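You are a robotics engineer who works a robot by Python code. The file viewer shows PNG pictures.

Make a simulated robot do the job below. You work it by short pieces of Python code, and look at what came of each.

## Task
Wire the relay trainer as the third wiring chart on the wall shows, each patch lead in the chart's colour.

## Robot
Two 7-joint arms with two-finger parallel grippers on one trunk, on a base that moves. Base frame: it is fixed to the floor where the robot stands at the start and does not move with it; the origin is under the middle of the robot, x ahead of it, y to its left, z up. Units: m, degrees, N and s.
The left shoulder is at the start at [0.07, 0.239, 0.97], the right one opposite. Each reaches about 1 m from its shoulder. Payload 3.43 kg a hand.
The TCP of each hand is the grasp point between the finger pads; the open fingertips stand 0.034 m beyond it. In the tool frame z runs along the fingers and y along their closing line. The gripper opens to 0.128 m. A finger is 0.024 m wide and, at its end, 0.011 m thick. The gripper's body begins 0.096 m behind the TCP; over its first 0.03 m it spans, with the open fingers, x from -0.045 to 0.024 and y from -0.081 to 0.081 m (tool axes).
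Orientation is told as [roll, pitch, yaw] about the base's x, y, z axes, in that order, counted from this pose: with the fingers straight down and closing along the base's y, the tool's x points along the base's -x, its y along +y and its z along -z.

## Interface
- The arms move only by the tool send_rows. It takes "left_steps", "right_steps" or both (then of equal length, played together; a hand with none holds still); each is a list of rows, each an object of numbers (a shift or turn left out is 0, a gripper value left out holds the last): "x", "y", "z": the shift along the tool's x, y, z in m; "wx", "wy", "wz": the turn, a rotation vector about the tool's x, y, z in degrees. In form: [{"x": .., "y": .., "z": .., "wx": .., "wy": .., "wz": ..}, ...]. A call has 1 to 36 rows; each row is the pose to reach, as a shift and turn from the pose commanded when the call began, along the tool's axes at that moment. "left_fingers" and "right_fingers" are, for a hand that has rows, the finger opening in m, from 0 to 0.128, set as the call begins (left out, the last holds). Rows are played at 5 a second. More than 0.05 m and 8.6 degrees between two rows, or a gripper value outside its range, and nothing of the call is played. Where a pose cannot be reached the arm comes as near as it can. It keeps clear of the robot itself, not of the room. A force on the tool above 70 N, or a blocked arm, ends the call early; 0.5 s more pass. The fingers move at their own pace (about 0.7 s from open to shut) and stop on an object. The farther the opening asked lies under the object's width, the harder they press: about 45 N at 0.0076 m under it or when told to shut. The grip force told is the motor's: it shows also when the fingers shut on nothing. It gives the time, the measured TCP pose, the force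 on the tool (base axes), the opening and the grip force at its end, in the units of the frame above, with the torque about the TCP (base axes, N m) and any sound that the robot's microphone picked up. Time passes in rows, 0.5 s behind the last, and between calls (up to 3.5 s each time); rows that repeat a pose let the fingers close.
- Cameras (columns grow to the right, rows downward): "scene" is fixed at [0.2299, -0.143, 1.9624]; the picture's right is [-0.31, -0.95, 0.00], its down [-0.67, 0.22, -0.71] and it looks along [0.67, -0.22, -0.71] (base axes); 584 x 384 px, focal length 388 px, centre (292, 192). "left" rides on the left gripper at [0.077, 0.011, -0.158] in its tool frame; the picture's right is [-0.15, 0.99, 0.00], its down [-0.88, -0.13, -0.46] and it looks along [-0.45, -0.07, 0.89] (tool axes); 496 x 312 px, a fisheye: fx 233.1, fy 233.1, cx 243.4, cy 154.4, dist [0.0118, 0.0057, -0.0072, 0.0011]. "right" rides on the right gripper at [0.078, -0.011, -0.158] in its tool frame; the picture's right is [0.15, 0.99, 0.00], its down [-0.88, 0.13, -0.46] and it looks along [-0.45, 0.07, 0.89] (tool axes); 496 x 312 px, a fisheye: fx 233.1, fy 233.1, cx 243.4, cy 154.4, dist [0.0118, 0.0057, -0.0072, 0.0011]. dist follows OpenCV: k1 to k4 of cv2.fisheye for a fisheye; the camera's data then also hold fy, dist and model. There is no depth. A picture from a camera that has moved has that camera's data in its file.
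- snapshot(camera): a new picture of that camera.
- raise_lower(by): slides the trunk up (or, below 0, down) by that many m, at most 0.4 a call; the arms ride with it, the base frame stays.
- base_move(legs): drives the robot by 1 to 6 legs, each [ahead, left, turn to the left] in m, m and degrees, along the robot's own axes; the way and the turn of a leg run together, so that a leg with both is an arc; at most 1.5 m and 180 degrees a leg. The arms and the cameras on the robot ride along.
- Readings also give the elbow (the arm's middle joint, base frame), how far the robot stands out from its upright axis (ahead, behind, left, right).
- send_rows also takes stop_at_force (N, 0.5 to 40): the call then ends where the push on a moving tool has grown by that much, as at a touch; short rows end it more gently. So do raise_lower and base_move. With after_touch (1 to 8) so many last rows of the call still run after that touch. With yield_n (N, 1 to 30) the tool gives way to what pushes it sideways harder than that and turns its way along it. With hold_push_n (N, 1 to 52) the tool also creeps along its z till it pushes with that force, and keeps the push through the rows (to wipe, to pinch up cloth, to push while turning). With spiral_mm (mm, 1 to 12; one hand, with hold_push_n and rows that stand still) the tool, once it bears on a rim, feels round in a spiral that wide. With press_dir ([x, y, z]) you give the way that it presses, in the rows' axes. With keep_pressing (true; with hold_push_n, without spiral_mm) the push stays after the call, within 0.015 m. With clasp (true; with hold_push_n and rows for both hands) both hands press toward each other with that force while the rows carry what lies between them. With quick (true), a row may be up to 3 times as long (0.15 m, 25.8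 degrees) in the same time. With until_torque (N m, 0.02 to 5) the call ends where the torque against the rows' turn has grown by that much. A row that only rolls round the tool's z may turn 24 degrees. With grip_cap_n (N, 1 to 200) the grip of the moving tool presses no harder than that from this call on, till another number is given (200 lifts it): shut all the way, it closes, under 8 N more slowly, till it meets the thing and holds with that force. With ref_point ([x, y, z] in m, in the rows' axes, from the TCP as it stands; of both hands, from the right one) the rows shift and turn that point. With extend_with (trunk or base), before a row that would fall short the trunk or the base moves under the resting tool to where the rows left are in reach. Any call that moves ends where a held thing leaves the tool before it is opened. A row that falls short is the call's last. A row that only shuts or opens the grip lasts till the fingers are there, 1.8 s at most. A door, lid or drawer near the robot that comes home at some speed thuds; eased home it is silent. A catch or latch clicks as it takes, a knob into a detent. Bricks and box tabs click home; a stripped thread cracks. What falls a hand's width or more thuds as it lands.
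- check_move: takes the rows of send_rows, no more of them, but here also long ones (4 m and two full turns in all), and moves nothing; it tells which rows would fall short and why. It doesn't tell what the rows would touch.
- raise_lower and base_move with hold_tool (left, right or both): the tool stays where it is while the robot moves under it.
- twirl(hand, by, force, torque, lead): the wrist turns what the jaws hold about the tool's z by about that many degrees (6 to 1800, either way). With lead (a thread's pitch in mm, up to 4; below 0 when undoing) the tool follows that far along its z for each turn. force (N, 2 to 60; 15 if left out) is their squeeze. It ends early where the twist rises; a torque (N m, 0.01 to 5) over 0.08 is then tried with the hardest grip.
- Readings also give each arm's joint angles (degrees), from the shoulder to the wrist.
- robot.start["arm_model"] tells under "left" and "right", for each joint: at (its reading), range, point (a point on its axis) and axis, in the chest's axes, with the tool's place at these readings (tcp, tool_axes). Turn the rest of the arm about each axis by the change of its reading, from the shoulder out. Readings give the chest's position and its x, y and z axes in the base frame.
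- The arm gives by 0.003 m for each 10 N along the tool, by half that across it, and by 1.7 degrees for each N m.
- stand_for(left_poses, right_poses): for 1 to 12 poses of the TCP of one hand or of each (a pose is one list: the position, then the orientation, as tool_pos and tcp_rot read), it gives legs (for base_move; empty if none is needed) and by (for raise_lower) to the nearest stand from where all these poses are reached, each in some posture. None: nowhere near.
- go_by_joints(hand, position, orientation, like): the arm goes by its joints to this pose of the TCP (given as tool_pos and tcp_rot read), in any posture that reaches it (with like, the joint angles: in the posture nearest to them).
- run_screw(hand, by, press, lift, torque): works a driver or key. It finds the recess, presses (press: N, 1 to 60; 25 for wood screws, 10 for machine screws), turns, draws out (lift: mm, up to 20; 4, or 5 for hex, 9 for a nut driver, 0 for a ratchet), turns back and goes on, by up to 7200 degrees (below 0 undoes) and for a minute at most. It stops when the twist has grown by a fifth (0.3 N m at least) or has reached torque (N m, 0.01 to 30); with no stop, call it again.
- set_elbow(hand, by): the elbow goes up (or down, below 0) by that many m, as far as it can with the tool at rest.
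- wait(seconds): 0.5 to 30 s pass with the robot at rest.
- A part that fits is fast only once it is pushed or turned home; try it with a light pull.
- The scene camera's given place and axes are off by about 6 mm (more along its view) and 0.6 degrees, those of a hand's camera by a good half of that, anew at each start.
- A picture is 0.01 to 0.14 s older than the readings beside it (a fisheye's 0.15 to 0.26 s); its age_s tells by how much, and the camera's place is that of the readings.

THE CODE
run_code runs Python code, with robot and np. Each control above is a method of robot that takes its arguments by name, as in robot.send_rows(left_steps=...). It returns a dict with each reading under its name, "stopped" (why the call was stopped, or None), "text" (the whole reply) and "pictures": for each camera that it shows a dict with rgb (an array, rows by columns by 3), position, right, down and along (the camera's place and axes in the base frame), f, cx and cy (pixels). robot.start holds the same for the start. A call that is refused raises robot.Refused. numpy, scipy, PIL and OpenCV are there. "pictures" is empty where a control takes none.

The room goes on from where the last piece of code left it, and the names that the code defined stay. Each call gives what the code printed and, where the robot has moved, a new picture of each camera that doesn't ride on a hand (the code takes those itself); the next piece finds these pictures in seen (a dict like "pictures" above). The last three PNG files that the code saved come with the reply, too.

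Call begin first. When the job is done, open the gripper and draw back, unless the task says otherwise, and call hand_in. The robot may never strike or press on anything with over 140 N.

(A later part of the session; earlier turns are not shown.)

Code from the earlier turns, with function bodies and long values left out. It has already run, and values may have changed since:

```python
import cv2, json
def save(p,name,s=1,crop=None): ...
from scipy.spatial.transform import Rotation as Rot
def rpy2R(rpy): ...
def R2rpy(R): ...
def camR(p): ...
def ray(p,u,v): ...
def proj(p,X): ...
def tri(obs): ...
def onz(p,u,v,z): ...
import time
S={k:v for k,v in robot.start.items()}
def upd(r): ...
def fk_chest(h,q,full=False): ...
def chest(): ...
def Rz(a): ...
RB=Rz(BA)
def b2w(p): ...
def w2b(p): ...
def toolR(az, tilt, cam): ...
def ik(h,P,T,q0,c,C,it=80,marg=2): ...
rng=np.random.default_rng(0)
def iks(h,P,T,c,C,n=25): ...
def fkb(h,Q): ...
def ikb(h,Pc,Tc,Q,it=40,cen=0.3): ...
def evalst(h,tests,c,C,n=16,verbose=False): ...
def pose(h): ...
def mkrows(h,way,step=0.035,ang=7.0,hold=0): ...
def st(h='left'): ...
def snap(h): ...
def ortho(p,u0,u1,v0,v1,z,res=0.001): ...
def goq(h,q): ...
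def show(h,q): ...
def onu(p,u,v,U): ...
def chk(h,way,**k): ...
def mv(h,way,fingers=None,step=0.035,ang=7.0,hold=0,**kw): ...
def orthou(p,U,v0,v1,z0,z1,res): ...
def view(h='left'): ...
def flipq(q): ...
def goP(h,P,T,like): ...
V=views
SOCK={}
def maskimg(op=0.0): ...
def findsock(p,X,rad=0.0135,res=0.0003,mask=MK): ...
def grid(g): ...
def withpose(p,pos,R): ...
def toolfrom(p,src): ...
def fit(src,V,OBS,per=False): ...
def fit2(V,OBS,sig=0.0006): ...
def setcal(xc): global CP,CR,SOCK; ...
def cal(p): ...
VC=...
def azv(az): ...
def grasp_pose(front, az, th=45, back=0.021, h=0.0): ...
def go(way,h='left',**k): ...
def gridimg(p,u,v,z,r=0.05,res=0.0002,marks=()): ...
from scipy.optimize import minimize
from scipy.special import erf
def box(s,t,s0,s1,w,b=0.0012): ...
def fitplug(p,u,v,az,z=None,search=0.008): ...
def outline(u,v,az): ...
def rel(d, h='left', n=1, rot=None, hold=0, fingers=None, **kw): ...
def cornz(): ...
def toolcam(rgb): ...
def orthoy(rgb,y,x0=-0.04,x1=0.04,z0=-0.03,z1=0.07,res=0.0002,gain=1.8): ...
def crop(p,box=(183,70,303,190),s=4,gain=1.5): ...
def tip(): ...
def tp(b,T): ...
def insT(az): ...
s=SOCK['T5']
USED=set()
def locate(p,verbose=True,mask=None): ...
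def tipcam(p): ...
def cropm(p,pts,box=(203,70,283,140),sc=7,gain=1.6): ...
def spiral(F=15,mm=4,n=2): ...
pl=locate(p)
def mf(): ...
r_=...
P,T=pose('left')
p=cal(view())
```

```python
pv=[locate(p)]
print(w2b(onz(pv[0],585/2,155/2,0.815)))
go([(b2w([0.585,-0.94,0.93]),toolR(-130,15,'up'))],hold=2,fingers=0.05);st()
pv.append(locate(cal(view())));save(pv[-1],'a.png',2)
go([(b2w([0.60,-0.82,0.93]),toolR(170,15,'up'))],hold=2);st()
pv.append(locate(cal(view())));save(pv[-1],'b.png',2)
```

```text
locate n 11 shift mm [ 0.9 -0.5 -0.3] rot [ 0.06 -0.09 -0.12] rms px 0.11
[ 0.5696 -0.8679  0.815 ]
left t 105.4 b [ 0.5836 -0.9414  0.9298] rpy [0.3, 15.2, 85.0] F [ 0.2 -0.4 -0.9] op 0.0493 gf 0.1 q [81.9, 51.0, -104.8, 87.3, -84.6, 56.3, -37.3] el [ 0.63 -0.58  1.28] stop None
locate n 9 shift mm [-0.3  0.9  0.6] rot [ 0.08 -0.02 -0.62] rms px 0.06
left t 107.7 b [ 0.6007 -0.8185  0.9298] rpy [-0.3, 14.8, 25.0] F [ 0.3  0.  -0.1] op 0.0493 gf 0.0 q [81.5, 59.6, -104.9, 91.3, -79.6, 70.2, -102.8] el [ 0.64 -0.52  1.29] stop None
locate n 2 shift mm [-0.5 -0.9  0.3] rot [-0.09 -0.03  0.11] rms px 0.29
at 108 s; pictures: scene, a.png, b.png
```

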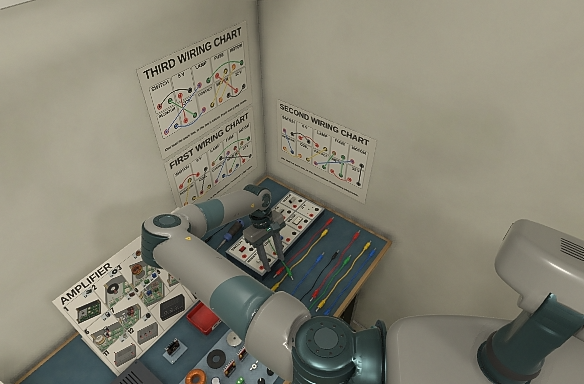

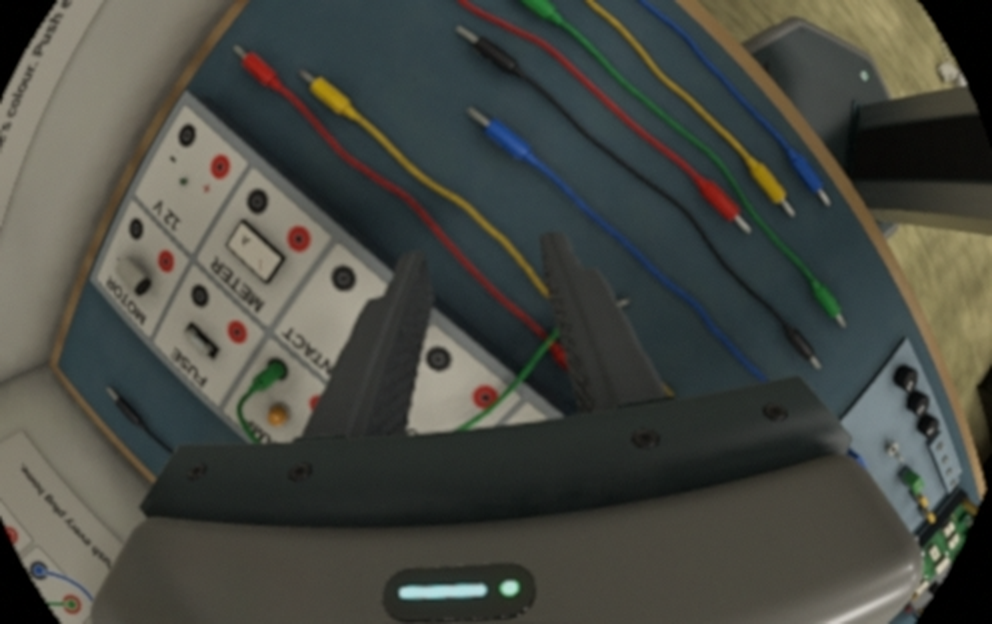

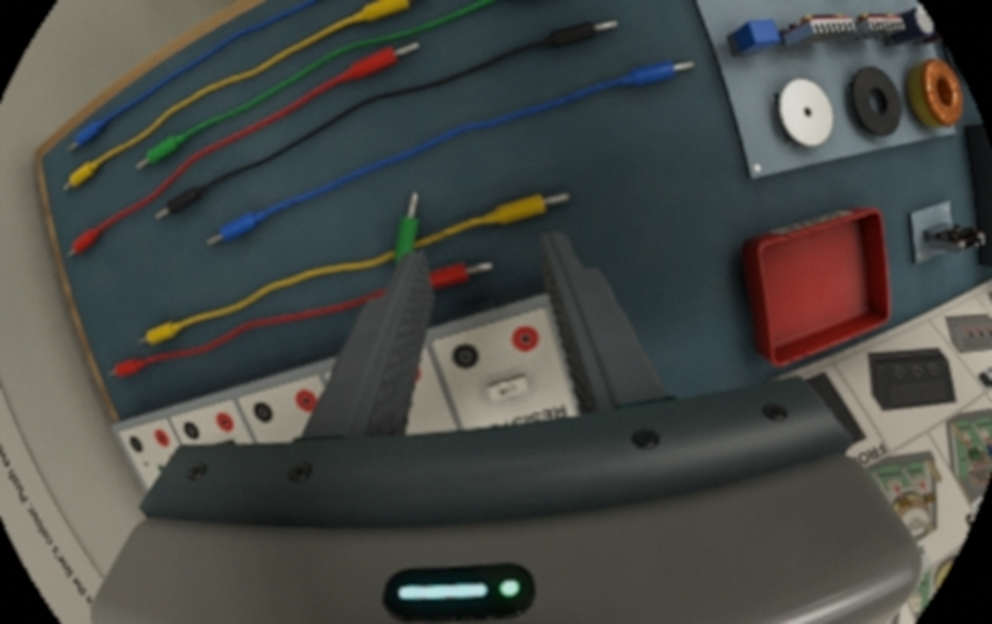

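```python
def lookpose(Xb,T,off):
    # put target at tool coords off
    return (b2w(Xb)-T@np.array(off),T)
def dir3(az,ph): return np.array([np.cos(np.radians(az))*np.cos(np.radians(ph)),np.sin(np.radians(az))*np.cos(np.radians(ph)),-np.sin(np.radians(ph))])
S_,T_=np.meshgrid(np.arange(-0.044,0.022,0.0006),np.arange(-0.0105,0.0106,0.0006))
def patch(p,F,a,S_=S_,T_=T_):
    Fw=b2w(F);aw=b2w(a);d=Fw-0.01*aw-p['position'];d/=np.linalg.norm(d)
    n=np.cross(d,aw);sn=np.linalg.norm(n);n/=sn;cot=(d@aw)/sn
    uv=proj(p,Fw+S_[...,None]*aw+T_[...,None]*n).astype(np.float32)
    return cv2.remap(p['rgb'].astype(np.float32),uv[...,0],uv[...,1],cv2.INTER_LINEAR),cot,sn
def cost3(p,F,a):
    I,cot,sn=patch(p,F,a);s,t=S_,T_
    e=np.sqrt(np.clip(0.006**2-t**2,0,None))*cot
    b=0.0013;bs=b/sn
    def bx(s0,s1,w): return 0.25*(erf((s-s0)/bs)-erf((s-s1)/bs))*(erf((t+w)/b)-erf((t-w)/b))
    body=bx(-0.030-abs(e),abs(e),0.006);pin=bx(-0.01,0.016,0.002)*(1-body if cot>0 else 0.5*(1+erf(s/bs)))
    if cot<=0: body=body*(1-pin)
    body=np.maximum(body,np.maximum(bx(-0.040,-0.02,0.0034),bx(-0.07,-0.03,0.0019)))
    A=np.stack([np.ones_like(s),body,pin,s,t],-1).reshape(-1,5);I=I.reshape(-1,3)
    co=np.linalg.lstsq(A,I,rcond=None)[0];r=I-A@co
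    w=1/(1+(r**2).sum(1)/15**2);Aw=A*w[:,None]
    co=np.linalg.solve(Aw.T@A,Aw.T@I);r=I-A@co
    rho=lambda r:np.log1p((r**2).sum(1)/12**2).mean()
    return rho(r)-rho(I-np.median(I,0))+(0 if co[2].mean()>5 else 0.3)
def fit3(ps,F,az,ph,sp=2.0):
    f=lambda x:sum(cost3(p,x[:3]/1000,dir3(x[3]*3,x[4]*3)) for p in ps)
    best=None;x0=np.r_[np.array(F)*1000,az/3,ph/3]
    for k in range(4):
        x=x0 if best is None else best.x
        o=minimize(f,x,method='Nelder-Mead',options=dict(initial_simplex=np.vstack([x,x+np.eye(5)*sp*rng.choice([-1,1],5)]),xatol=0.05,fatol=1e-4,maxfev=500))
        if best is None or o.fun<best.fun:best=o
    x=best.x;return x[:3]/1000,x[3]*3,x[4]*3,best.fun
def show3(ps,F,az,ph,name='a.png'):
    ims=[];s,t=np.meshgrid(np.arange(-0.06,0.03,0.0002),np.arange(-0.018,0.018,0.0002))
    for p in ps:
        im=np.clip(patch(p,F,dir3(az,ph),s,t)[0]*1.6,0,255).astype(np.uint8).copy()
        g=lambda a,b:(int((a+0.06)/0.0002),int((b+0.018)/0.0002))
        cv2.rectangle(im,g(-0.03,-0.006),g(0,0.006),(255,0,255),1);cv2.drawMarker(im,g(0.016,0),(255,0,255),cv2.MARKER_CROSS,9,1)
        ims.append(im)
    save(np.hstack(ims) if len(ims)<3 else np.vstack([np.hstack(ims[:2]),np.hstack((ims[2:]+[ims[0]*0])[:2])]),name)
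X0=np.array([0.565,-0.868,0.815]);T=toolR(175,10,'up')
pw=[]
for y in(0.12,-0.10):
    go([lookpose(X0,T,[0.05,y,0.085])],hold=2);pw.append(cal(view()))
st()
save(np.vstack([q['rgb'] for q in pw]),'b.png',1.5)
tp_,e=tri([(pv[0],594/2,119/2),(pv[1],629/2,300/2),(pv[2],415/2,193/2)]);print(w2b(tp_),e)
```

```text
left t 111.6 b [ 0.6415 -0.7774  0.8903] rpy [0.2, 10.0, 30.0] F [-0.2  0.2 -0.3] op 0.0493 gf 0.1 q [78.1, 63.6, -106.5, 90.3, -85.1, 64.5, -101.4] el [ 0.64 -0.48  1.28] stop None
[ 0.5424 -0.8542  0.8037] [0.0013309950258042322, 0.0016762572940863326, 0.0010774379817904052]
at 112 s; pictures: scene, b.png
```

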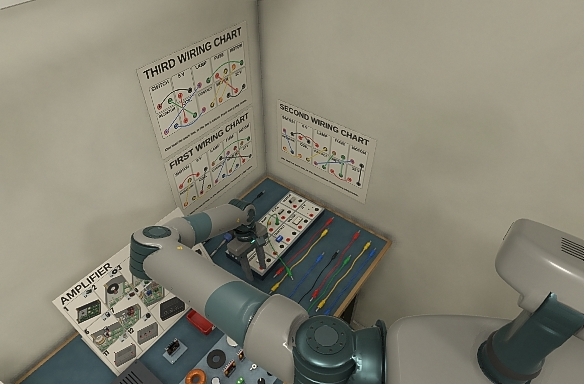

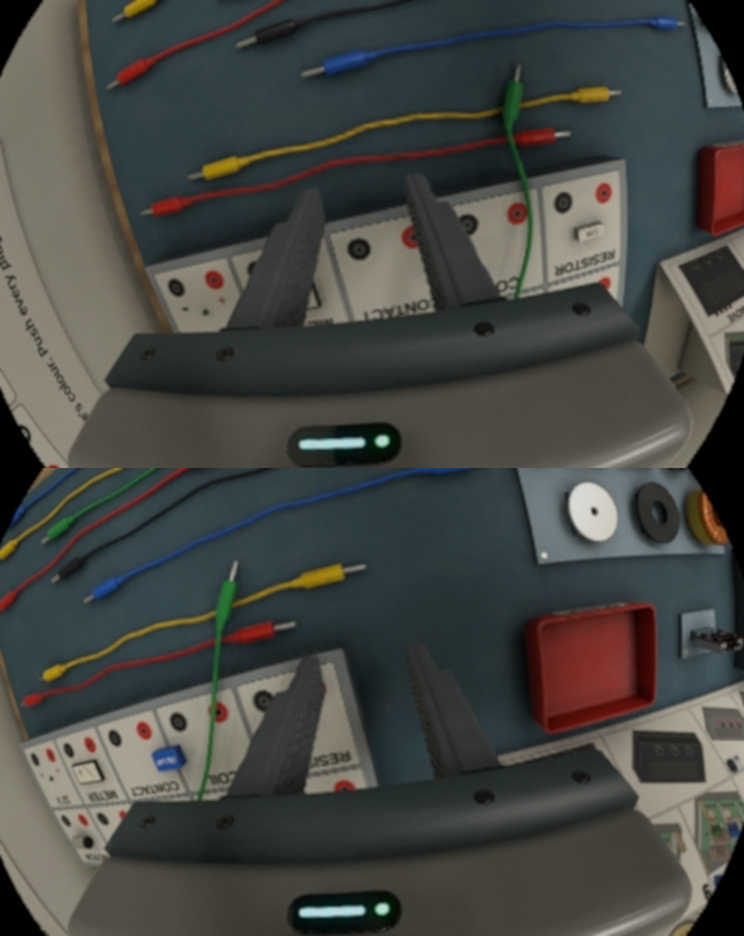

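```python
pw=[locate(q) for q in pw]
def init3(ps,tips,rears):
    t,e1=tri([(p,*uv) for p,uv in zip(ps,tips)]);r,e2=tri([(p,*uv) for p,uv in zip(ps,rears)])
    t=w2b(t);r=w2b(r);a=t-r;Ln=np.linalg.norm(a);a/=Ln
    print('tip',t,'rear',r,'len',round(Ln,4),np.round(e1+e2,4))
    return t-0.016*a,np.degrees(np.arctan2(a[1],a[0])),np.degrees(np.arcsin(-a[2]))
F,az,ph=init3(pw,[(518/1.5,66/1.5),(236/1.5,561/1.5-312)],[(511/1.5,123/1.5),(222/1.5,621/1.5-312)]);print(F,az,ph)
t0=time.time();F,az,ph,c_=fit3(pw,F,az,ph);print(F,az,ph,c_,time.time()-t0)
show3(pw,F,az,ph)
```

```text
locate n 4 shift mm [-1.4  0.5  0.3] rot [ 0.01  0.07 -0.04] rms px 0.03
locate n 5 shift mm [-1.   0.6  0.8] rot [-0.15 -0.03  0.01] rms px 0.08
tip [ 0.543  -0.8552  0.804 ] rear [ 0.585  -0.8747  0.8142] len 0.0474 [0.0009 0.0009 0.0009 0.0009]
[ 0.5572 -0.8618  0.8075] 155.1347765336187 12.417835327837153
[ 0.5562 -0.8621  0.8084] 153.47456269716494 10.551969603206402 -1.8868154634274084 7.714159250259399
at 112 s; pictures: a.png
```

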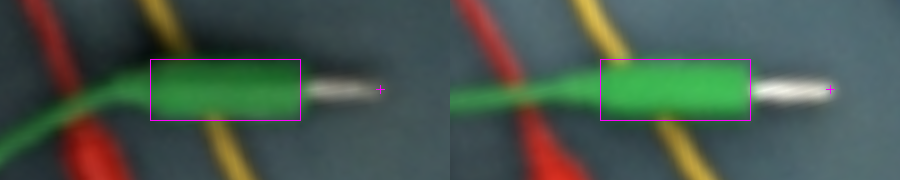

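```python
ZT=0.802;ZP=ZT+0.006;CORN=np.array([-0.012,0,0.0302])
UPT=np.array([1,0,-1])/2**.5;AT=np.array([1,0,1])/2**.5
def gpose(F,az,ph,depth=0.0055,back=0.0218):
    T=toolR(az,45-ph,'up');G=np.array(F)-back*dir3(az,ph)
    return b2w(G)-T@(CORN+depth*UPT),T
def markimg(p,F,az,ph,box=(183,70,303,190),sc=4):
    a=dir3(az,ph);return cropm(p,[F+0.016*a,F,F-0.03*a],box,sc,1.5)
P,T=gpose(F,az,ph)
P1,T1=pose('left')
go([(P1+[0,0,0.04],T1),(P+[0,0,0.08],T),(P+[0,0,0.02],T)],fingers=0.024,hold=2);st()
p=cal(view());save(markimg(p,F,az,ph),'a.png')
```

```text
left t 113.9 b [ 0.5791 -0.8738  0.8595] rpy [0.0, 34.5, 8.3] F [-0.3  0.3  0.1] op 0.0236 gf 0.0 q [71.2, 38.6, -102.2, 53.9, -62.6, 86.4, -138.0] el [ 0.59 -0.65  1.21] stop None
at 114 s; pictures: scene, a.png
```

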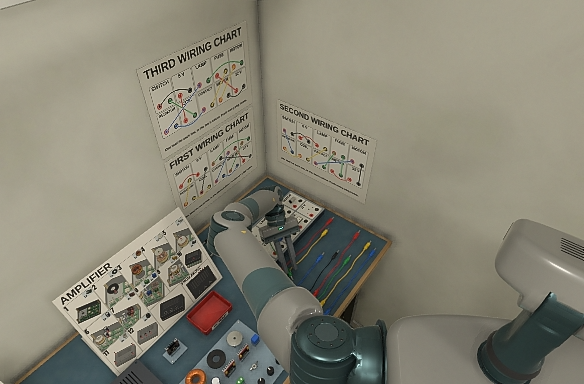

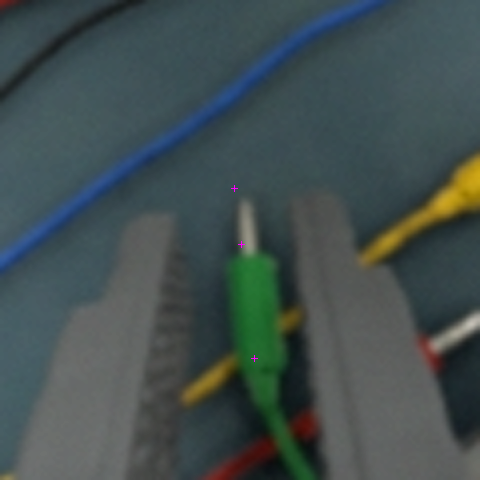

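```python
YO=0.0018
def gpose(F,az,ph,depth=0.0055,back=0.0218):
    T=toolR(az,45-ph,'up');G=np.array(F)-back*dir3(az,ph)
    return b2w(G)-T@(CORN+depth*UPT+[0,YO,0]),T
def refit(p,F,az,ph,search=0.004):
    f=lambda x:cost3(p,np.array([x[0]/1000,x[1]/1000,F[2]]),dir3(x[2]*3,ph))
    g=np.arange(-search,search+1e-6,0.002)*1000
    x0=np.array(min((f([F[0]*1000+a,F[1]*1000+b,az/3]),[F[0]*1000+a,F[1]*1000+b,az/3]) for a in g for b in g)[1])
    o=minimize(f,x0,method='Nelder-Mead',options=dict(initial_simplex=np.vstack([x0,x0+np.eye(3)]),xatol=0.04,fatol=1e-4))
    return np.array([o.x[0]/1000,o.x[1]/1000,F[2]]),o.x[2]*3,o.fun
F2,az2,c_=refit(p,F,az,ph);print(F2-F,az2,c_)
m1=markimg(p,F2,az2,ph)
P,T=gpose(F2,az2,ph)
go([(P+[0,0,0.006],T)],step=0.008,hold=1);print(cornz())
r_=rel([0,0,-0.0065],n=8,stop_at_force=2.5);st();print(cornz())
p=cal(view());F3,az3,c_=refit(p,F2,az2,ph);print(F3-F2,az3,c_)
def inhand(p,F,az,ph):
    a=p['T'].T@b2w(dir3(az,ph));f=p['T'].T@(b2w(F)-p['P'])
    print('front ahead of corner %.4f  axis above corner %.4f  y %.4f'%((f-CORN)@AT,(f-0.0218*a-CORN)@UPT,f[1]-YO),'axis',a.round(3))
    return f+0.016*a,a
inhand(p,F3,az3,ph)
save(np.hstack([m1,markimg(p,F3,az3,ph)]),'a.png')
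```

```text
[ 0.0044 -0.0001  0.    ] 153.16188349455405 -0.9550192866038703
[ 0.5814 -0.8737  0.8128]
left t 116.7 b [ 0.5875 -0.8766  0.8372] rpy [0.0, 34.3, 8.2] F [-0.7 -0.3 -0.2] op 0.0236 gf 0.0 q [69.1, 35.7, -101.9, 46.7, -62.7, 86.9, -142.3] el [ 0.58 -0.67  1.2 ] stop None
[ 0.5812 -0.8734  0.8055]
[-0.0019  0.0007  0.    ] 153.26970664206164 -1.2232019478762899
front ahead of corner 0.0244  axis above corner 0.0075  y -0.0013 axis [ 0.709 -0.001  0.705]
at 117 s; pictures: scene, a.png
```

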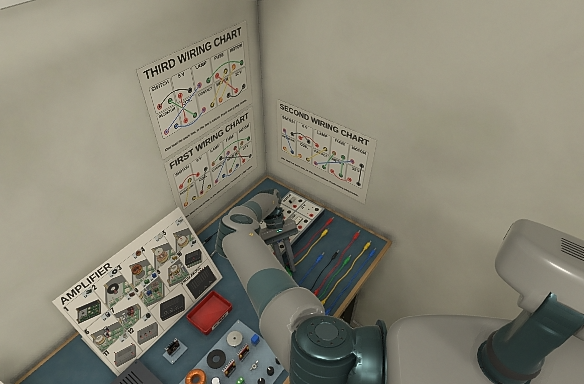

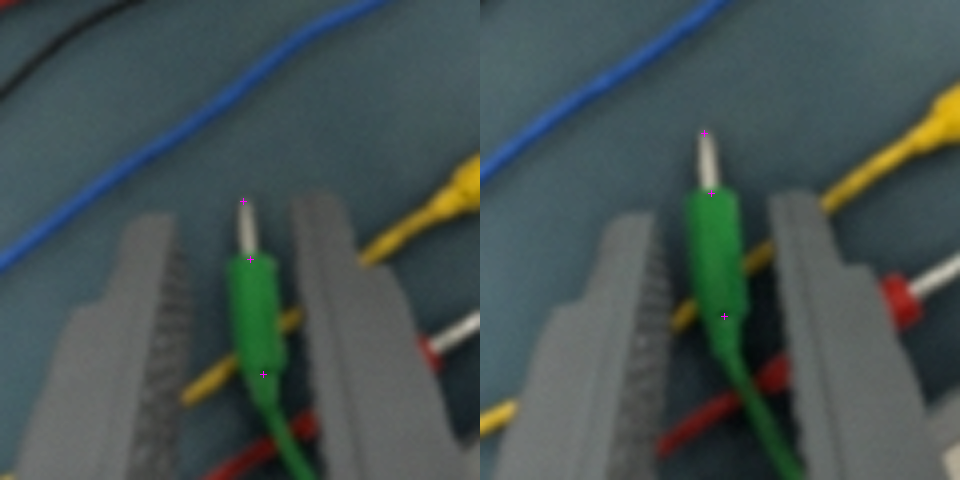

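```python
P,T=pose('left')
d=w2b(T@(0.002*AT+np.array([0,-0.001,0])))
rel(d,n=1,hold=1)
p0=cal(view());F4,az4,c_=refit(p0,F3,az3,ph,0.002);tipT,aT=inhand(p0,F4,az4,ph)
rel([0,0,0],hold=4,fingers=0.0);st()
pg=cal(view())
rel([0,0,0.035],n=4,hold=2);st()
p=cal(view())
print(tipT)
save(np.hstack([cropm(pg,[w2b(pg['P']+pg['T']@tipT)],(183,70,303,190),4,1.5),cropm(p,[w2b(p['P']+p['T']@tipT)],(183,70,303,190),4,1.5)]),'a.png')
```

```text
front ahead of corner 0.0243  axis above corner 0.0083  y -0.0012 axis [ 0.709 -0.002  0.705]
left t 118.7 b [ 0.5866 -0.8779  0.8367] rpy [0.0, 34.4, 8.3] F [-0.  -0.7  0.3] op 0.0096 gf 45.8 q [69.0, 35.7, -101.8, 46.8, -62.7, 86.8, -142.0] el [ 0.58 -0.67  1.2 ] stop None
left t 120.1 b [ 0.5862 -0.8779  0.8721] rpy [0.1, 34.3, 8.3] F [ 0.5  0.2 -0.9] op 0.0096 gf 45.1 q [72.0, 38.6, -101.4, 53.0, -63.0, 88.1, -138.3] el [ 0.59 -0.66  1.22] stop None
[0.0224 0.0006 0.0527]
at 120 s; pictures: scene, a.png
```

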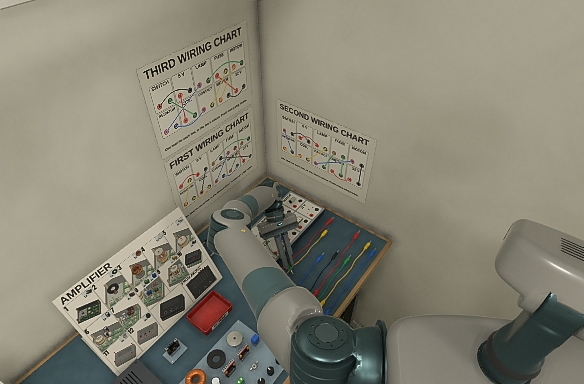

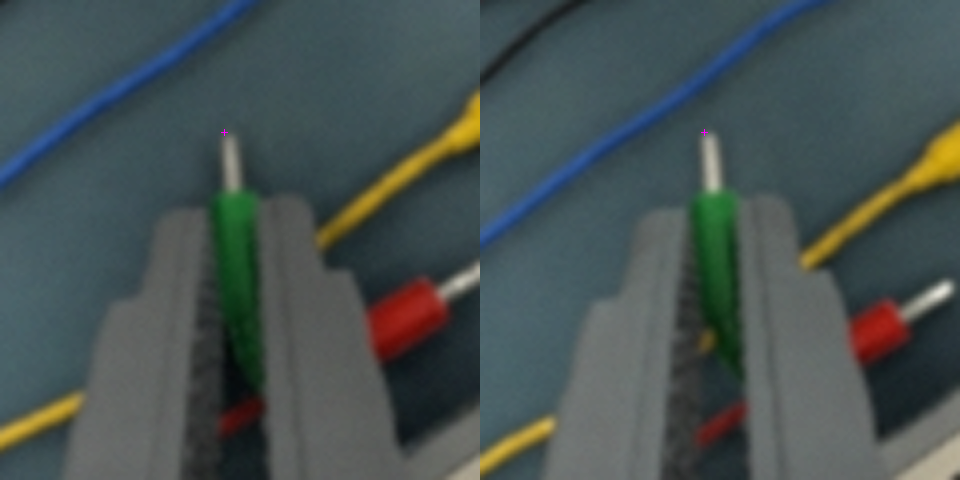

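```python
tipT=np.array([0.0222,YO,0.0527])
def insT(az):
    th=np.degrees(np.arctan2(aT[0],aT[2]));return toolR(az,th,'down')
def hover(name,az,via,h=0.02,**k):
    global s,SN
    s=SOCK[name];SN=name
    go(list(via)+[tp(s+[0,0,h],insT(az))],step=0.02,ang=6,hold=2,**k);st()
    p=cal(view());pl=locate(p);print('tip-s',tipcam(pl)-s);return pl
pl=hover('T9',-40,[tp([0.60,-0.95,0.89],toolR(150,10,'up')),tp([0.66,-1.08,0.89],toolR(-35,25,'down'))])
save(pl,'l.png',2)
```

```text
left t 124.0 b [ 0.7074 -1.1433  0.9117] rpy [0.0, -45.2, -4.8] F [ 0.7 -0.2 -0.5] op 0.0095 gf 45.1 q [79.6, 25.8, -116.3, 57.4, -137.1, 41.7, -91.0] el [ 0.55 -0.74  1.25] stop None
locate n 5 shift mm [-0.7 -0.7  0.3] rot [-0.14  0.02  0.08] rms px 0.08
tip-s [-0.0028 -0.0017  0.0223]
at 124 s; pictures: scene, l.png
```

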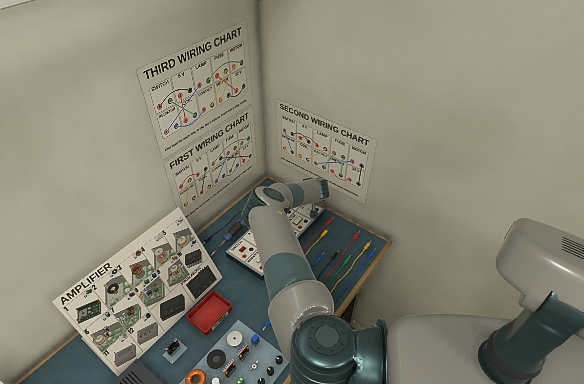

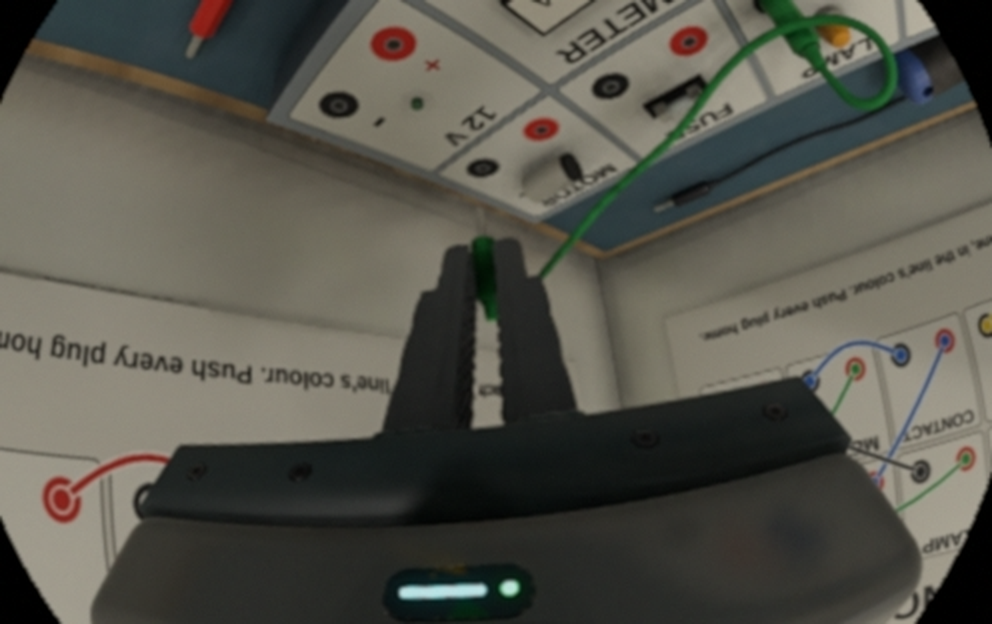

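```python
def heard(r): return [l for l in r['text'].splitlines() if 'heard' in l or 'went since' in l or 'stopped' in l]
def align(pl,h=0.005):
    rel(s+[0,0,h]-tipcam(pl),n=4,hold=2)
    pl=locate(cal(view()));print('tip-s',tipcam(pl)-s);return pl
def touch(pl):
    e=s-tipcam(pl);rel([e[0],e[1],0],hold=1)
    r=rel([0,0,e[2]-0.007],n=15,stop_at_force=4);print(heard(r))
    pl=locate(cal(view()));print('touch tip-s',tipcam(pl)-s,'F',w2b(S['left_contact_force']).round(1));return pl
pl=align(pl);m1=cropm(pl,[s,tipcam(pl)],sc=5)
pl=touch(pl);save(np.hstack([m1,cropm(pl,[s,tipcam(pl)],sc=5)]),'a.png')
```

```text
locate n 5 shift mm [ 0.3 -0.5  0.5] rot [-0.04 -0.04  0.04] rms px 0.06
tip-s [0.0028 0.0009 0.0051]
[]
locate n 5 shift mm [-0.1 -0.7  1. ] rot [-0.   -0.06 -0.01] rms px 0.09
touch tip-s [ 0.0005  0.0006 -0.0057] F [0.8 1.4 2.9]
at 129 s; pictures: scene, a.png
```

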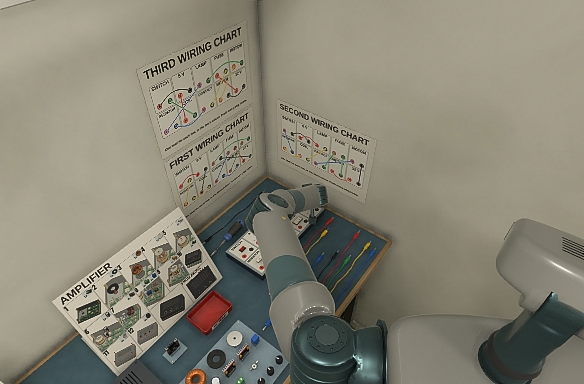

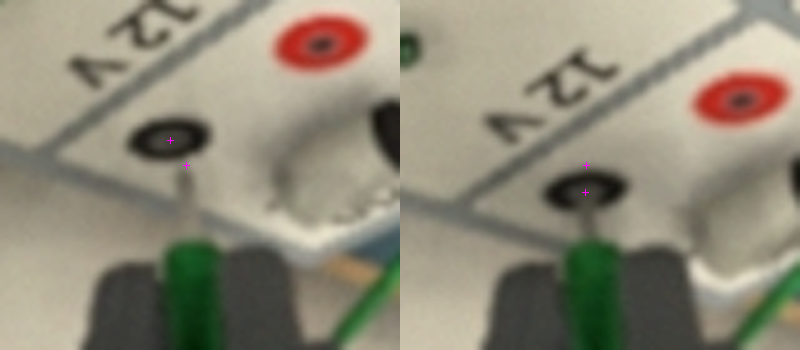

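```python
def push(F=15,n=12):
    P,T=pose('left');d=T.T@np.array([0,0,-1.])
    return upd(robot.send_rows(left_steps=[dict(x=0.,y=0.,z=0.)]*n,hold_push_n=F,press_dir=[float(a) for a in d]))
r_=spiral(15,2);print(heard(r_));st()
p=cal(view());pl=locate(p);print(tipcam(pl)-s)
save(cropm(pl,[s,tipcam(pl)],sc=5),'a.png')
```

```text
['the left tool went since the first touch: [-0.0009, 0.0005, -0.0114]', 'heard: snap', 'stopped in row 2 (left hand): it sank and bears again, or is held from two sides; the commanded pose is now the measured one']
left t 132.7 b [ 0.7099 -1.1387  0.8709] rpy [-0.6, -46.6, -4.4] F [-0.3  3.1  4.4] op 0.0095 gf 44.9 q [75.0, 24.0, -115.9, 52.3, -141.9, 38.3, -87.5] el [ 0.54 -0.74  1.22] stop stopped in row 2 (left hand): it sank and bears again, or is held from two sides; the commanded pose is now the measured one
locate n 5 shift mm [-0.7 -1.7  0. ] rot [-0.01 -0.08 -0.03] rms px 0.21
[ 0.0006  0.0006 -0.0181]
at 133 s; pictures: scene, a.png
```

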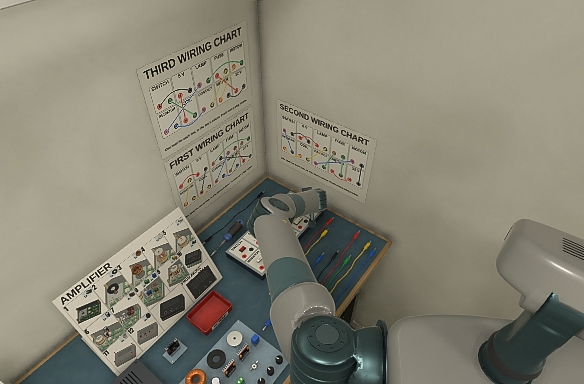

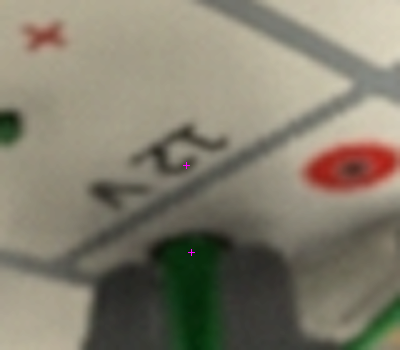

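```python
def pulltest():
    rel([0,0,0],hold=3);z0=tip()[2];f=mf();tot=0
    for i in range(5):
        dz=float(np.clip((f[2]+2.8)/3300,0.0004,0.002));tot+=dz
        r=rel([0,0,dz],hold=3);f=mf()
        if f[2]<-2 or tot>0.0055: break
    print('pull',f,'rose %.4f'%(tip()[2]-z0),heard(r))
    ok=f[2]<-2 and tip()[2]-z0<0.0015
    rel([0,0,f[2]/3300-0.0002],hold=1)
    return ok
def release(op=0.022,back=0.09,up=0.02):
    rel([0,0,0],hold=3,fingers=op);USED.add(SN)
    P,T=pose('left')
    r=go([(P-0.05*T[:,2],T),(P-back*T[:,2]+[0,0,up],T)],step=0.015,hold=2);print(heard(r))
    return cal(view())
print(pulltest())
p=release();save(p,'a.png',2)
go([(b2w([0.66,-1.03,1.03]),toolR(-20,10,'down'))],hold=2);st()
p2=cal(view());save(p2,'b.png',2)
```

```text
pull [-1.   2.1 -2.6] rose 0.0000 []
True
[]
left t 141.7 b [ 0.6594 -1.0293  1.0295] rpy [-0.1, -9.9, 14.8] F [-1.1 -0.3  0. ] op 0.0218 gf 0.0 q [92.3, 36.6, -106.8, 69.8, -92.7, 73.1, -106.0] el [ 0.59 -0.69  1.34] stop None
at 142 s; pictures: scene, a.png, b.png
```

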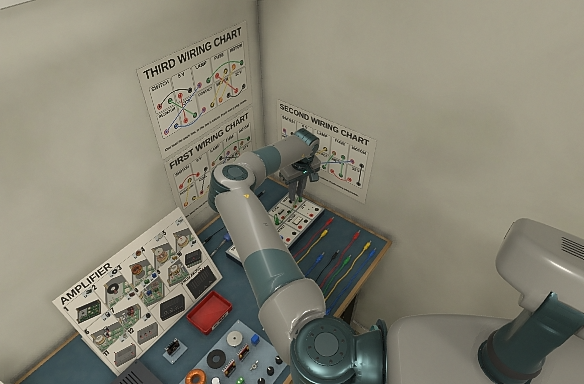

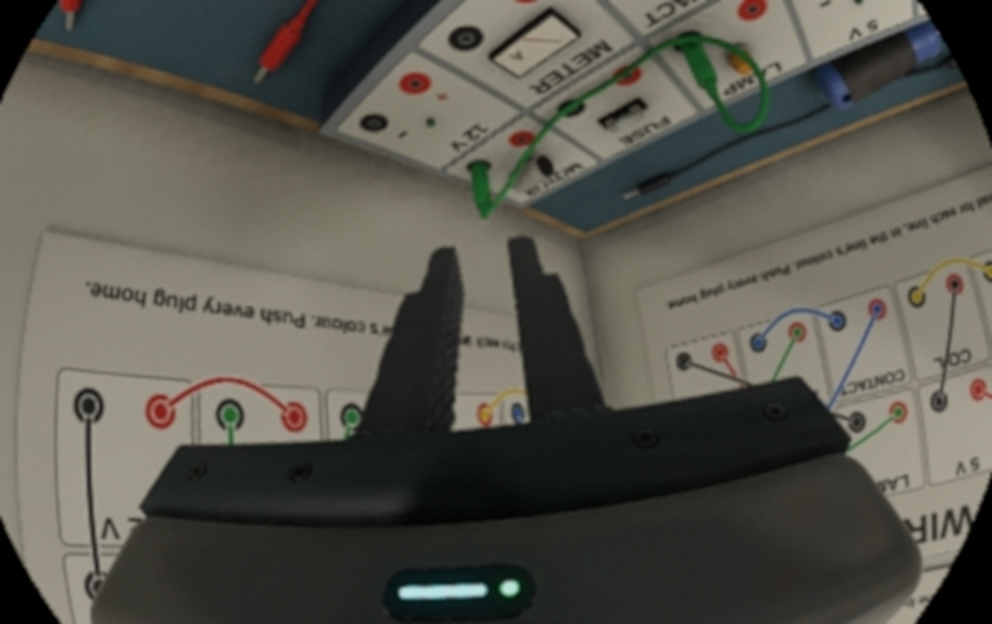

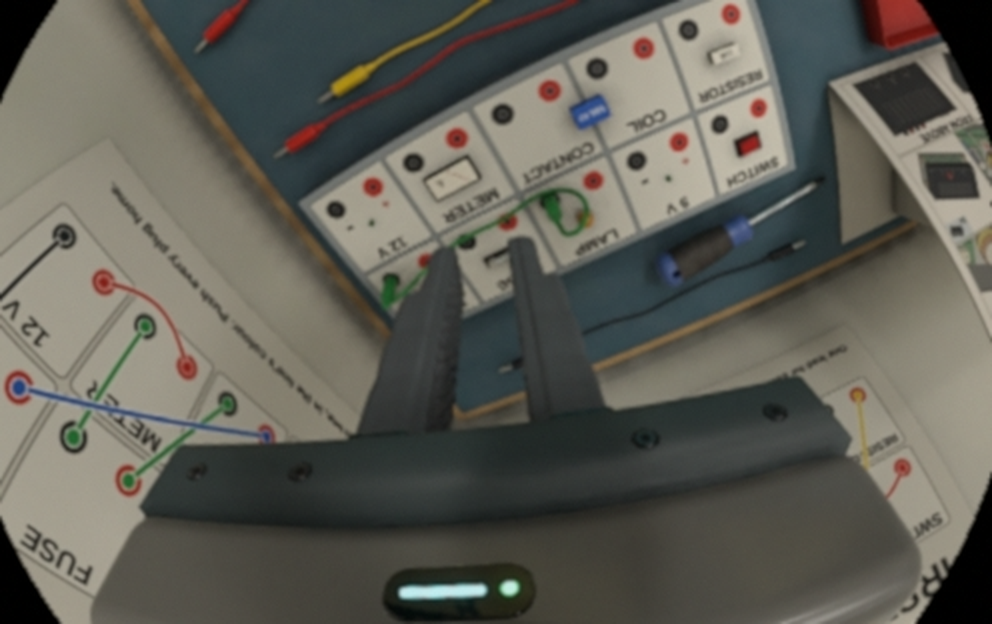

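```python
pa=locate(p);pb=locate(p2)
go([lookpose([0.71,-1.06,0.84],toolR(-110,10,'up'),[0.05,0,0.11])],hold=2);st()
pc=locate(cal(view()))
def colmask(rgb,c):
    I=rgb.astype(float)+2;r,g,b=I[...,0],I[...,1],I[...,2]
    if c=='green': m=(g>1.35*r)&(g>1.25*b)
    if c=='red': m=(r>1.7*g)&(r>1.7*b)
    if c=='yellow': m=(r>2.0*b)&(g>1.7*b)&(g>0.68*r)&(r>0.95*g)&(r>55)
    if c=='blue': m=(b>1.9*r)&(b>1.35*g)
    return m
def carve(ps,c,box=(0.5,0.85,-1.21,-0.75,0.80,0.97),res=0.002,need=None):
    g=np.stack(np.meshgrid(np.arange(box[0],box[1],res),np.arange(box[2],box[3],res),np.arange(box[4],box[5],res),indexing='ij'),-1).reshape(-1,3)
    cnt=np.zeros(len(g),int)
    for p in ps:
        m=cv2.dilate(colmask(p['rgb'],c).astype(np.uint8),np.ones((2,2),np.uint8))
        uv=np.round(proj(p,g@RB.T)+0.5).astype(int);ok=(uv[:,0]>=0)&(uv[:,0]<m.shape[1])&(uv[:,1]>=0)&(uv[:,1]<m.shape[0])
        cnt[ok]+=m[uv[ok,1],uv[ok,0]]
    return g[cnt>=(need or len(ps))]
G=carve([pa,pb,pc],'green')
for v in np.arange(-1.16,-0.95,0.0125):
    k=G[abs(G[:,1]-v)<0.0021]
    if len(k): print(round(v,3),k[:,0].min().round(3),k[:,0].max().round(3),k[:,2].min().round(3),k[:,2].max().round(3))
save(pc,'a.png',2)
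```

```text
locate n 4 shift mm [ 0.1 -0.3 -2.4] rot [-0.02  0.02 -0.01] rms px 0.16
locate n 14 shift mm [ 1.  -0.7 -1.4] rot [-0.03 -0.15 -0.12] rms px 0.07
left t 145.2 b [ 0.7349 -0.9943  0.9375] rpy [0.1, 10.0, 105.1] F [ 0.5  0.2 -0.3] op 0.0218 gf 0.1 q [80.7, 38.5, -101.4, 48.0, -76.5, 64.8, -43.7] el [ 0.6  -0.67  1.27] stop None
locate n 8 shift mm [-1.1 -0.1  0.4] rot [-0.05  0.05 -0.17] rms px 0.11
-1.16 0.722 0.736 0.826 0.866
-1.148 0.72 0.732 0.838 0.878
-1.135 0.72 0.732 0.854 0.878
-1.085 0.72 0.726 0.834 0.844
-1.073 0.72 0.724 0.836 0.846
-1.023 0.716 0.72 0.834 0.842
-1.01 0.714 0.73 0.83 0.864
-0.998 0.712 0.734 0.826 0.896
-0.985 0.724 0.726 0.892 0.898
at 145 s; pictures: scene, a.png
```

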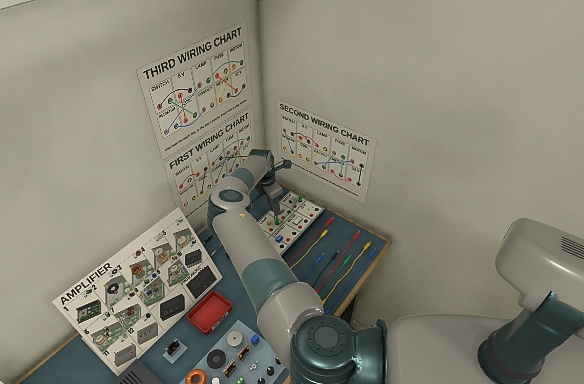

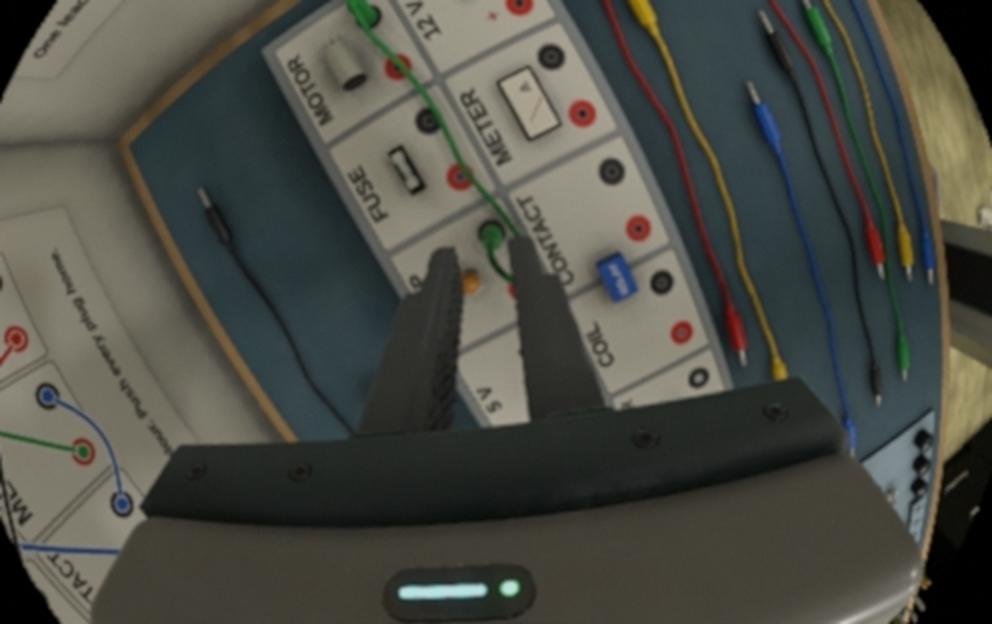

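```python
ENDC=np.array([0,YO,0.0302])
def ep(b,T): return (b2w(b)-T@ENDC,T)
def endp(): P,T=pose('left');return w2b(P+T@ENDC)
T=toolR(-90,12,'up')
go([ep([0.722,-1.098,0.92],T),ep([0.722,-1.098,0.865],T)],fingers=0.016,step=0.02,hold=2);st()
p=locate(cal(view()))
m1=crop(p,(163,50,323,210),3)
r_=rel([0,0,0.8415-endp()[2]],n=12,stop_at_force=3);print(heard(r_),endp())
p=cal(view());save(np.hstack([m1,crop(p,(163,50,323,210),3)]),'a.png')
```

```text
CHECK: left hand would fall short: row 6, 7, 8 (row 6: the arm is stretched; short by 0.017 m and 0.0 degrees; the last pose is in reach with the trunk moved by -0.05 m; with extend_with the robot looks for a place from which the rows are in reach)
Traceback (most recent call last):
  File "code45", line 6, in <module>
    go([ep([0.722,-1.098,0.92],T),ep([0.722,-1.098,0.865],T)],fingers=0.016,step=0.02,hold=2);st()
    ~~^^^^^^^^^^^^^^^^^^^^^^^^^^^^^^^^^^^^^^^^^^^^^^^^^^^^^^^^^^^^^^^^^^^^^^^^^^^^^^^^^^^^^^^
  File "code24", line 11, in go
    if 'every row' not in tx: print('CHECK:',tx); raise RuntimeError('unreachable')
                                                  ^^^^^^^^^^^^^^^^^^^^^^^^^^^^^^^^^
RuntimeError: unreachable
at 145 s; pictures: scene
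```

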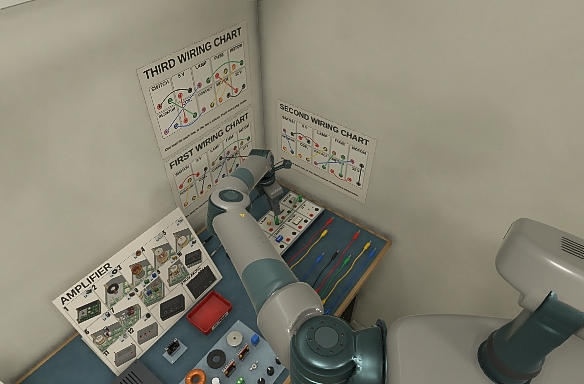

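```python
upd(robot.raise_lower(by=-0.06,hold_tool='left'));st()
T=toolR(-90,16,'up')
go([ep([0.722,-1.096,0.92],T),ep([0.722,-1.096,0.865],T)],fingers=0.016,step=0.02,hold=2);st()
p=locate(cal(view()))
m1=crop(p,(163,50,323,210),3)
r_=rel([0,0,0.8425-endp()[2]],n=12,stop_at_force=3);print(heard(r_),endp())
p=cal(view());save(np.hstack([m1,crop(p,(163,50,323,210),3)]),'a.png')
```

```text
left t 146.8 b [ 0.7343 -0.9954  0.9393] rpy [0.0, 10.0, 105.1] F [-0.6  0.2 -0.3] op 0.0218 gf 0.1 q [86.1, 40.9, -101.5, 52.8, -77.1, 69.3, -40.7] el [ 0.61 -0.66  1.25] stop None
left t 148.9 b [ 0.7242 -1.0858  0.894 ] rpy [-0.1, 15.8, 124.9] F [-0.3 -0.5  0.4] op 0.0155 gf 0.1 q [80.3, 27.9, -98.8, 34.3, -76.5, 60.9, -26.8] el [ 0.56 -0.73  1.21] stop None
locate n 4 shift mm [-0.7 -0.4  0.6] rot [-0.02  0.04  0.08] rms px 0.06
["stopped in row 12 (left hand): the force on the tool changed by as much as was asked; the commanded pose now lies on the row's line, as far along as the tool got"] [ 0.7217 -1.0969  0.8424]
at 152 s; pictures: scene, a.png
```

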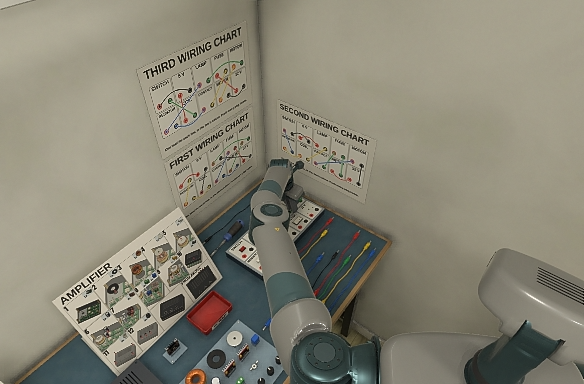

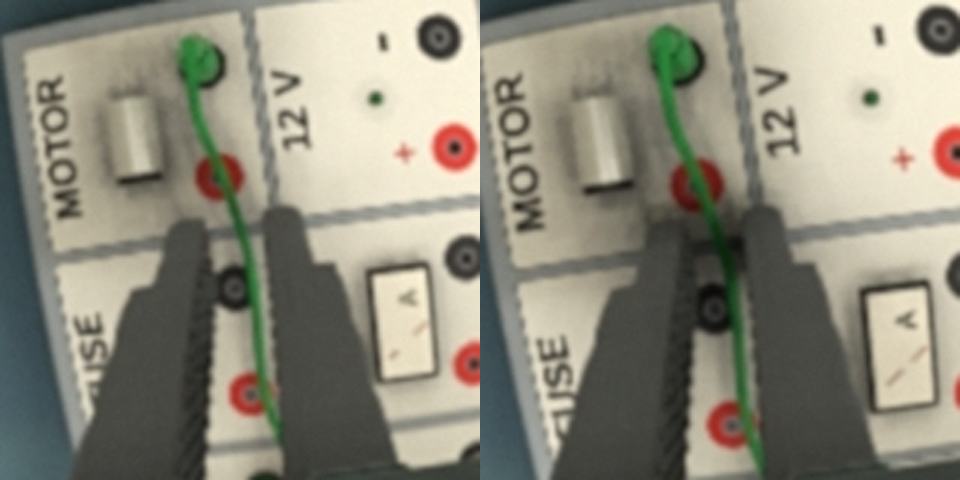

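```python
rel([0,-0.003,0.001],hold=3,fingers=0.005)
r_=rel([-0.028,-0.002,0],n=10,stop_at_force=4);print(heard(r_),endp())
p=cal(view());m1=crop(p,(163,50,323,210),3)
rel([0,0,0],hold=2,fingers=0.012)
r_=rel([0.0,0.02,0.07],n=6,hold=2)
p=cal(view());save(np.hstack([m1,crop(p,(163,50,323,210),3)]),'a.png')
```

```text
[] [ 0.6953 -1.1008  0.8439]
at 159 s; pictures: scene, a.png
```

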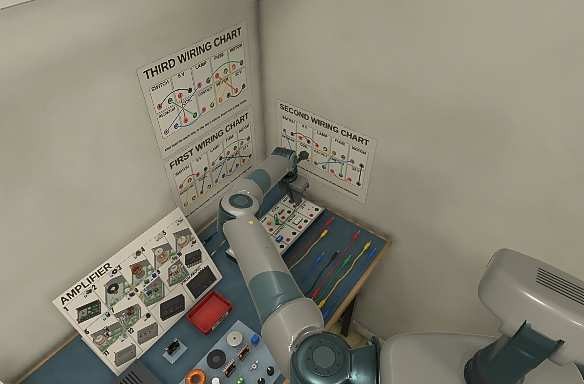

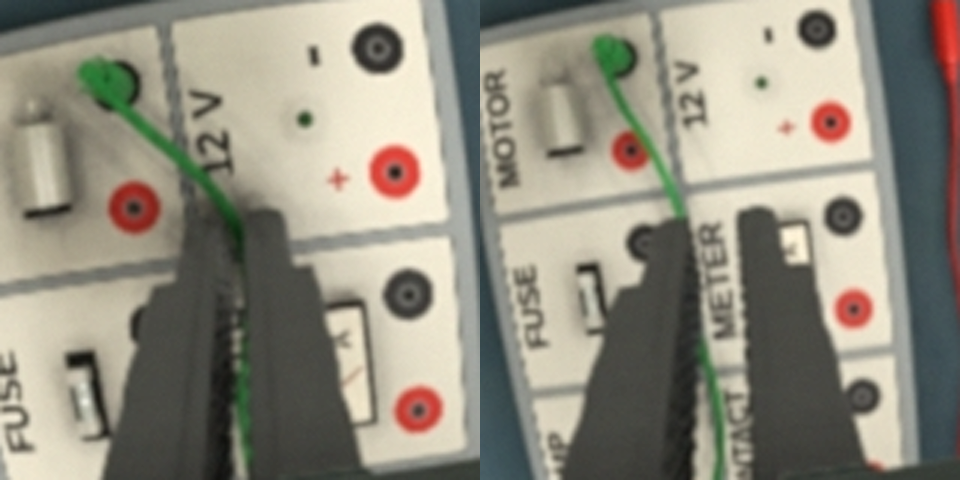

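```python
tc=toolcam(V[0]['rgb'])
for uv in[(181,447),(800,378),(141,508),(850,438),(92,600),(921,560)]:
    o,d=ray(tc,uv[0]/2,uv[1]/2);print(uv,o+d*(0.024-o[0])/d[0],o+d*(-0.096-o[2])/d[2])
# wall: sockets printed on the 2nd chart / its corner, and 1st chart
print(w2b(tri([(VC[4],37/2,434/2),(VC[6],33/2,457/2)])[0]),w2b(tri([(VC[4],85/2,451/2),(VC[6],70/2,471/2)])[0]))
print(tri([(VC[0],111/2,77/2),(VC[5],894/2,373/2)])[1],w2b(tri([(VC[0],81/2,530/2),(VC[1],58/2,149/2),(VC[5],929/2,356/2)])[0]))
save(ortho(VC[0],0.33,1.0,-1.26,-0.95,ZT,0.0006),'a.png')
```

```text
(181, 447) [ 0.024  -0.0595 -0.1022] [ 0.0184 -0.0672 -0.096 ]
(800, 378) [ 0.024   0.0635 -0.1021] [ 0.0185  0.0689 -0.096 ]
(141, 508) [ 0.024  -0.0598 -0.1197] [-0.0063 -0.1014 -0.096 ]
(850, 438) [ 0.024   0.0636 -0.1193] [-0.0056  0.0923 -0.096 ]
(92, 600) [ 0.024  -0.059  -0.1411] [-0.0961 -0.2218 -0.096 ]
(921, 560) [ 0.024   0.0612 -0.1439] [-0.1255  0.1994 -0.096 ]
[ 0.6797 -1.2394  0.9873] [ 0.7159 -1.2352  0.9872]
[0.06733492765796519, 0.06733492765796535] [ 0.9783 -0.7984  0.9564]
at 159 s; pictures: a.png
```

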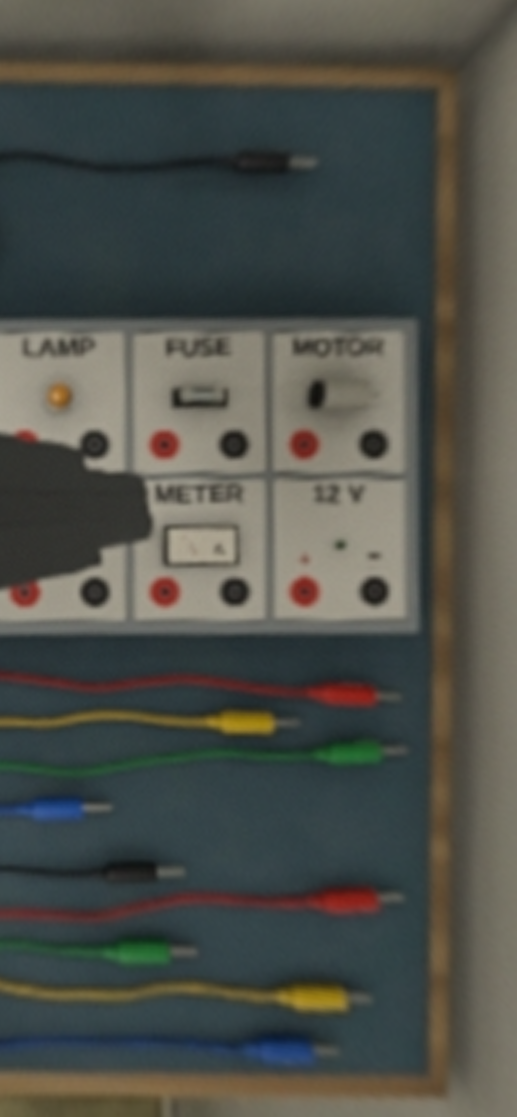

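```python
def up(z=1.02):
    P,T=pose('left')
    if P[2]<z: go([(np.array([P[0],P[1],z]),T)])
def fam(): return 1 if S['left_joint angles'][5]>0 else -1
PF=b2w([0.47,-0.95,1.08]);TF=toolR(-105,45,'up')@Rot.from_euler('z',90,degrees=True).as_matrix()
print(w2b(TF[:,0]))
go([(b2w([0.62,-0.98,1.02]),pose('left')[1])])
upd(robot.raise_lower(by=0.06));st()
print(chk('left',[(PF,TF)])['text'])
go([(PF,TF)]);st()
```

```text
[-0.9659  0.2588  0.    ]
left t 161.7 b [ 0.6215 -0.9838  1.0816] rpy [-0.1, 15.8, 125.0] F [ 0.2 -0.   0.5] op 0.0124 gf 0.0 q [97.0, 50.7, -104.9, 90.0, -88.2, 64.8, 8.7] el [ 0.63 -0.58  1.36] stop None
every row is in reach
left t 166.2 b [ 0.4707 -0.9492  1.0813] rpy [-45.4, 0.4, 20.1] F [ 0.1 -0.6  0.5] op 0.0124 gf 0.0 q [96.3, 63.2, -113.0, 122.6, -117.0, 30.9, -62.4] el [ 0.64 -0.49  1.35] stop None
at 166 s; pictures: scene
```

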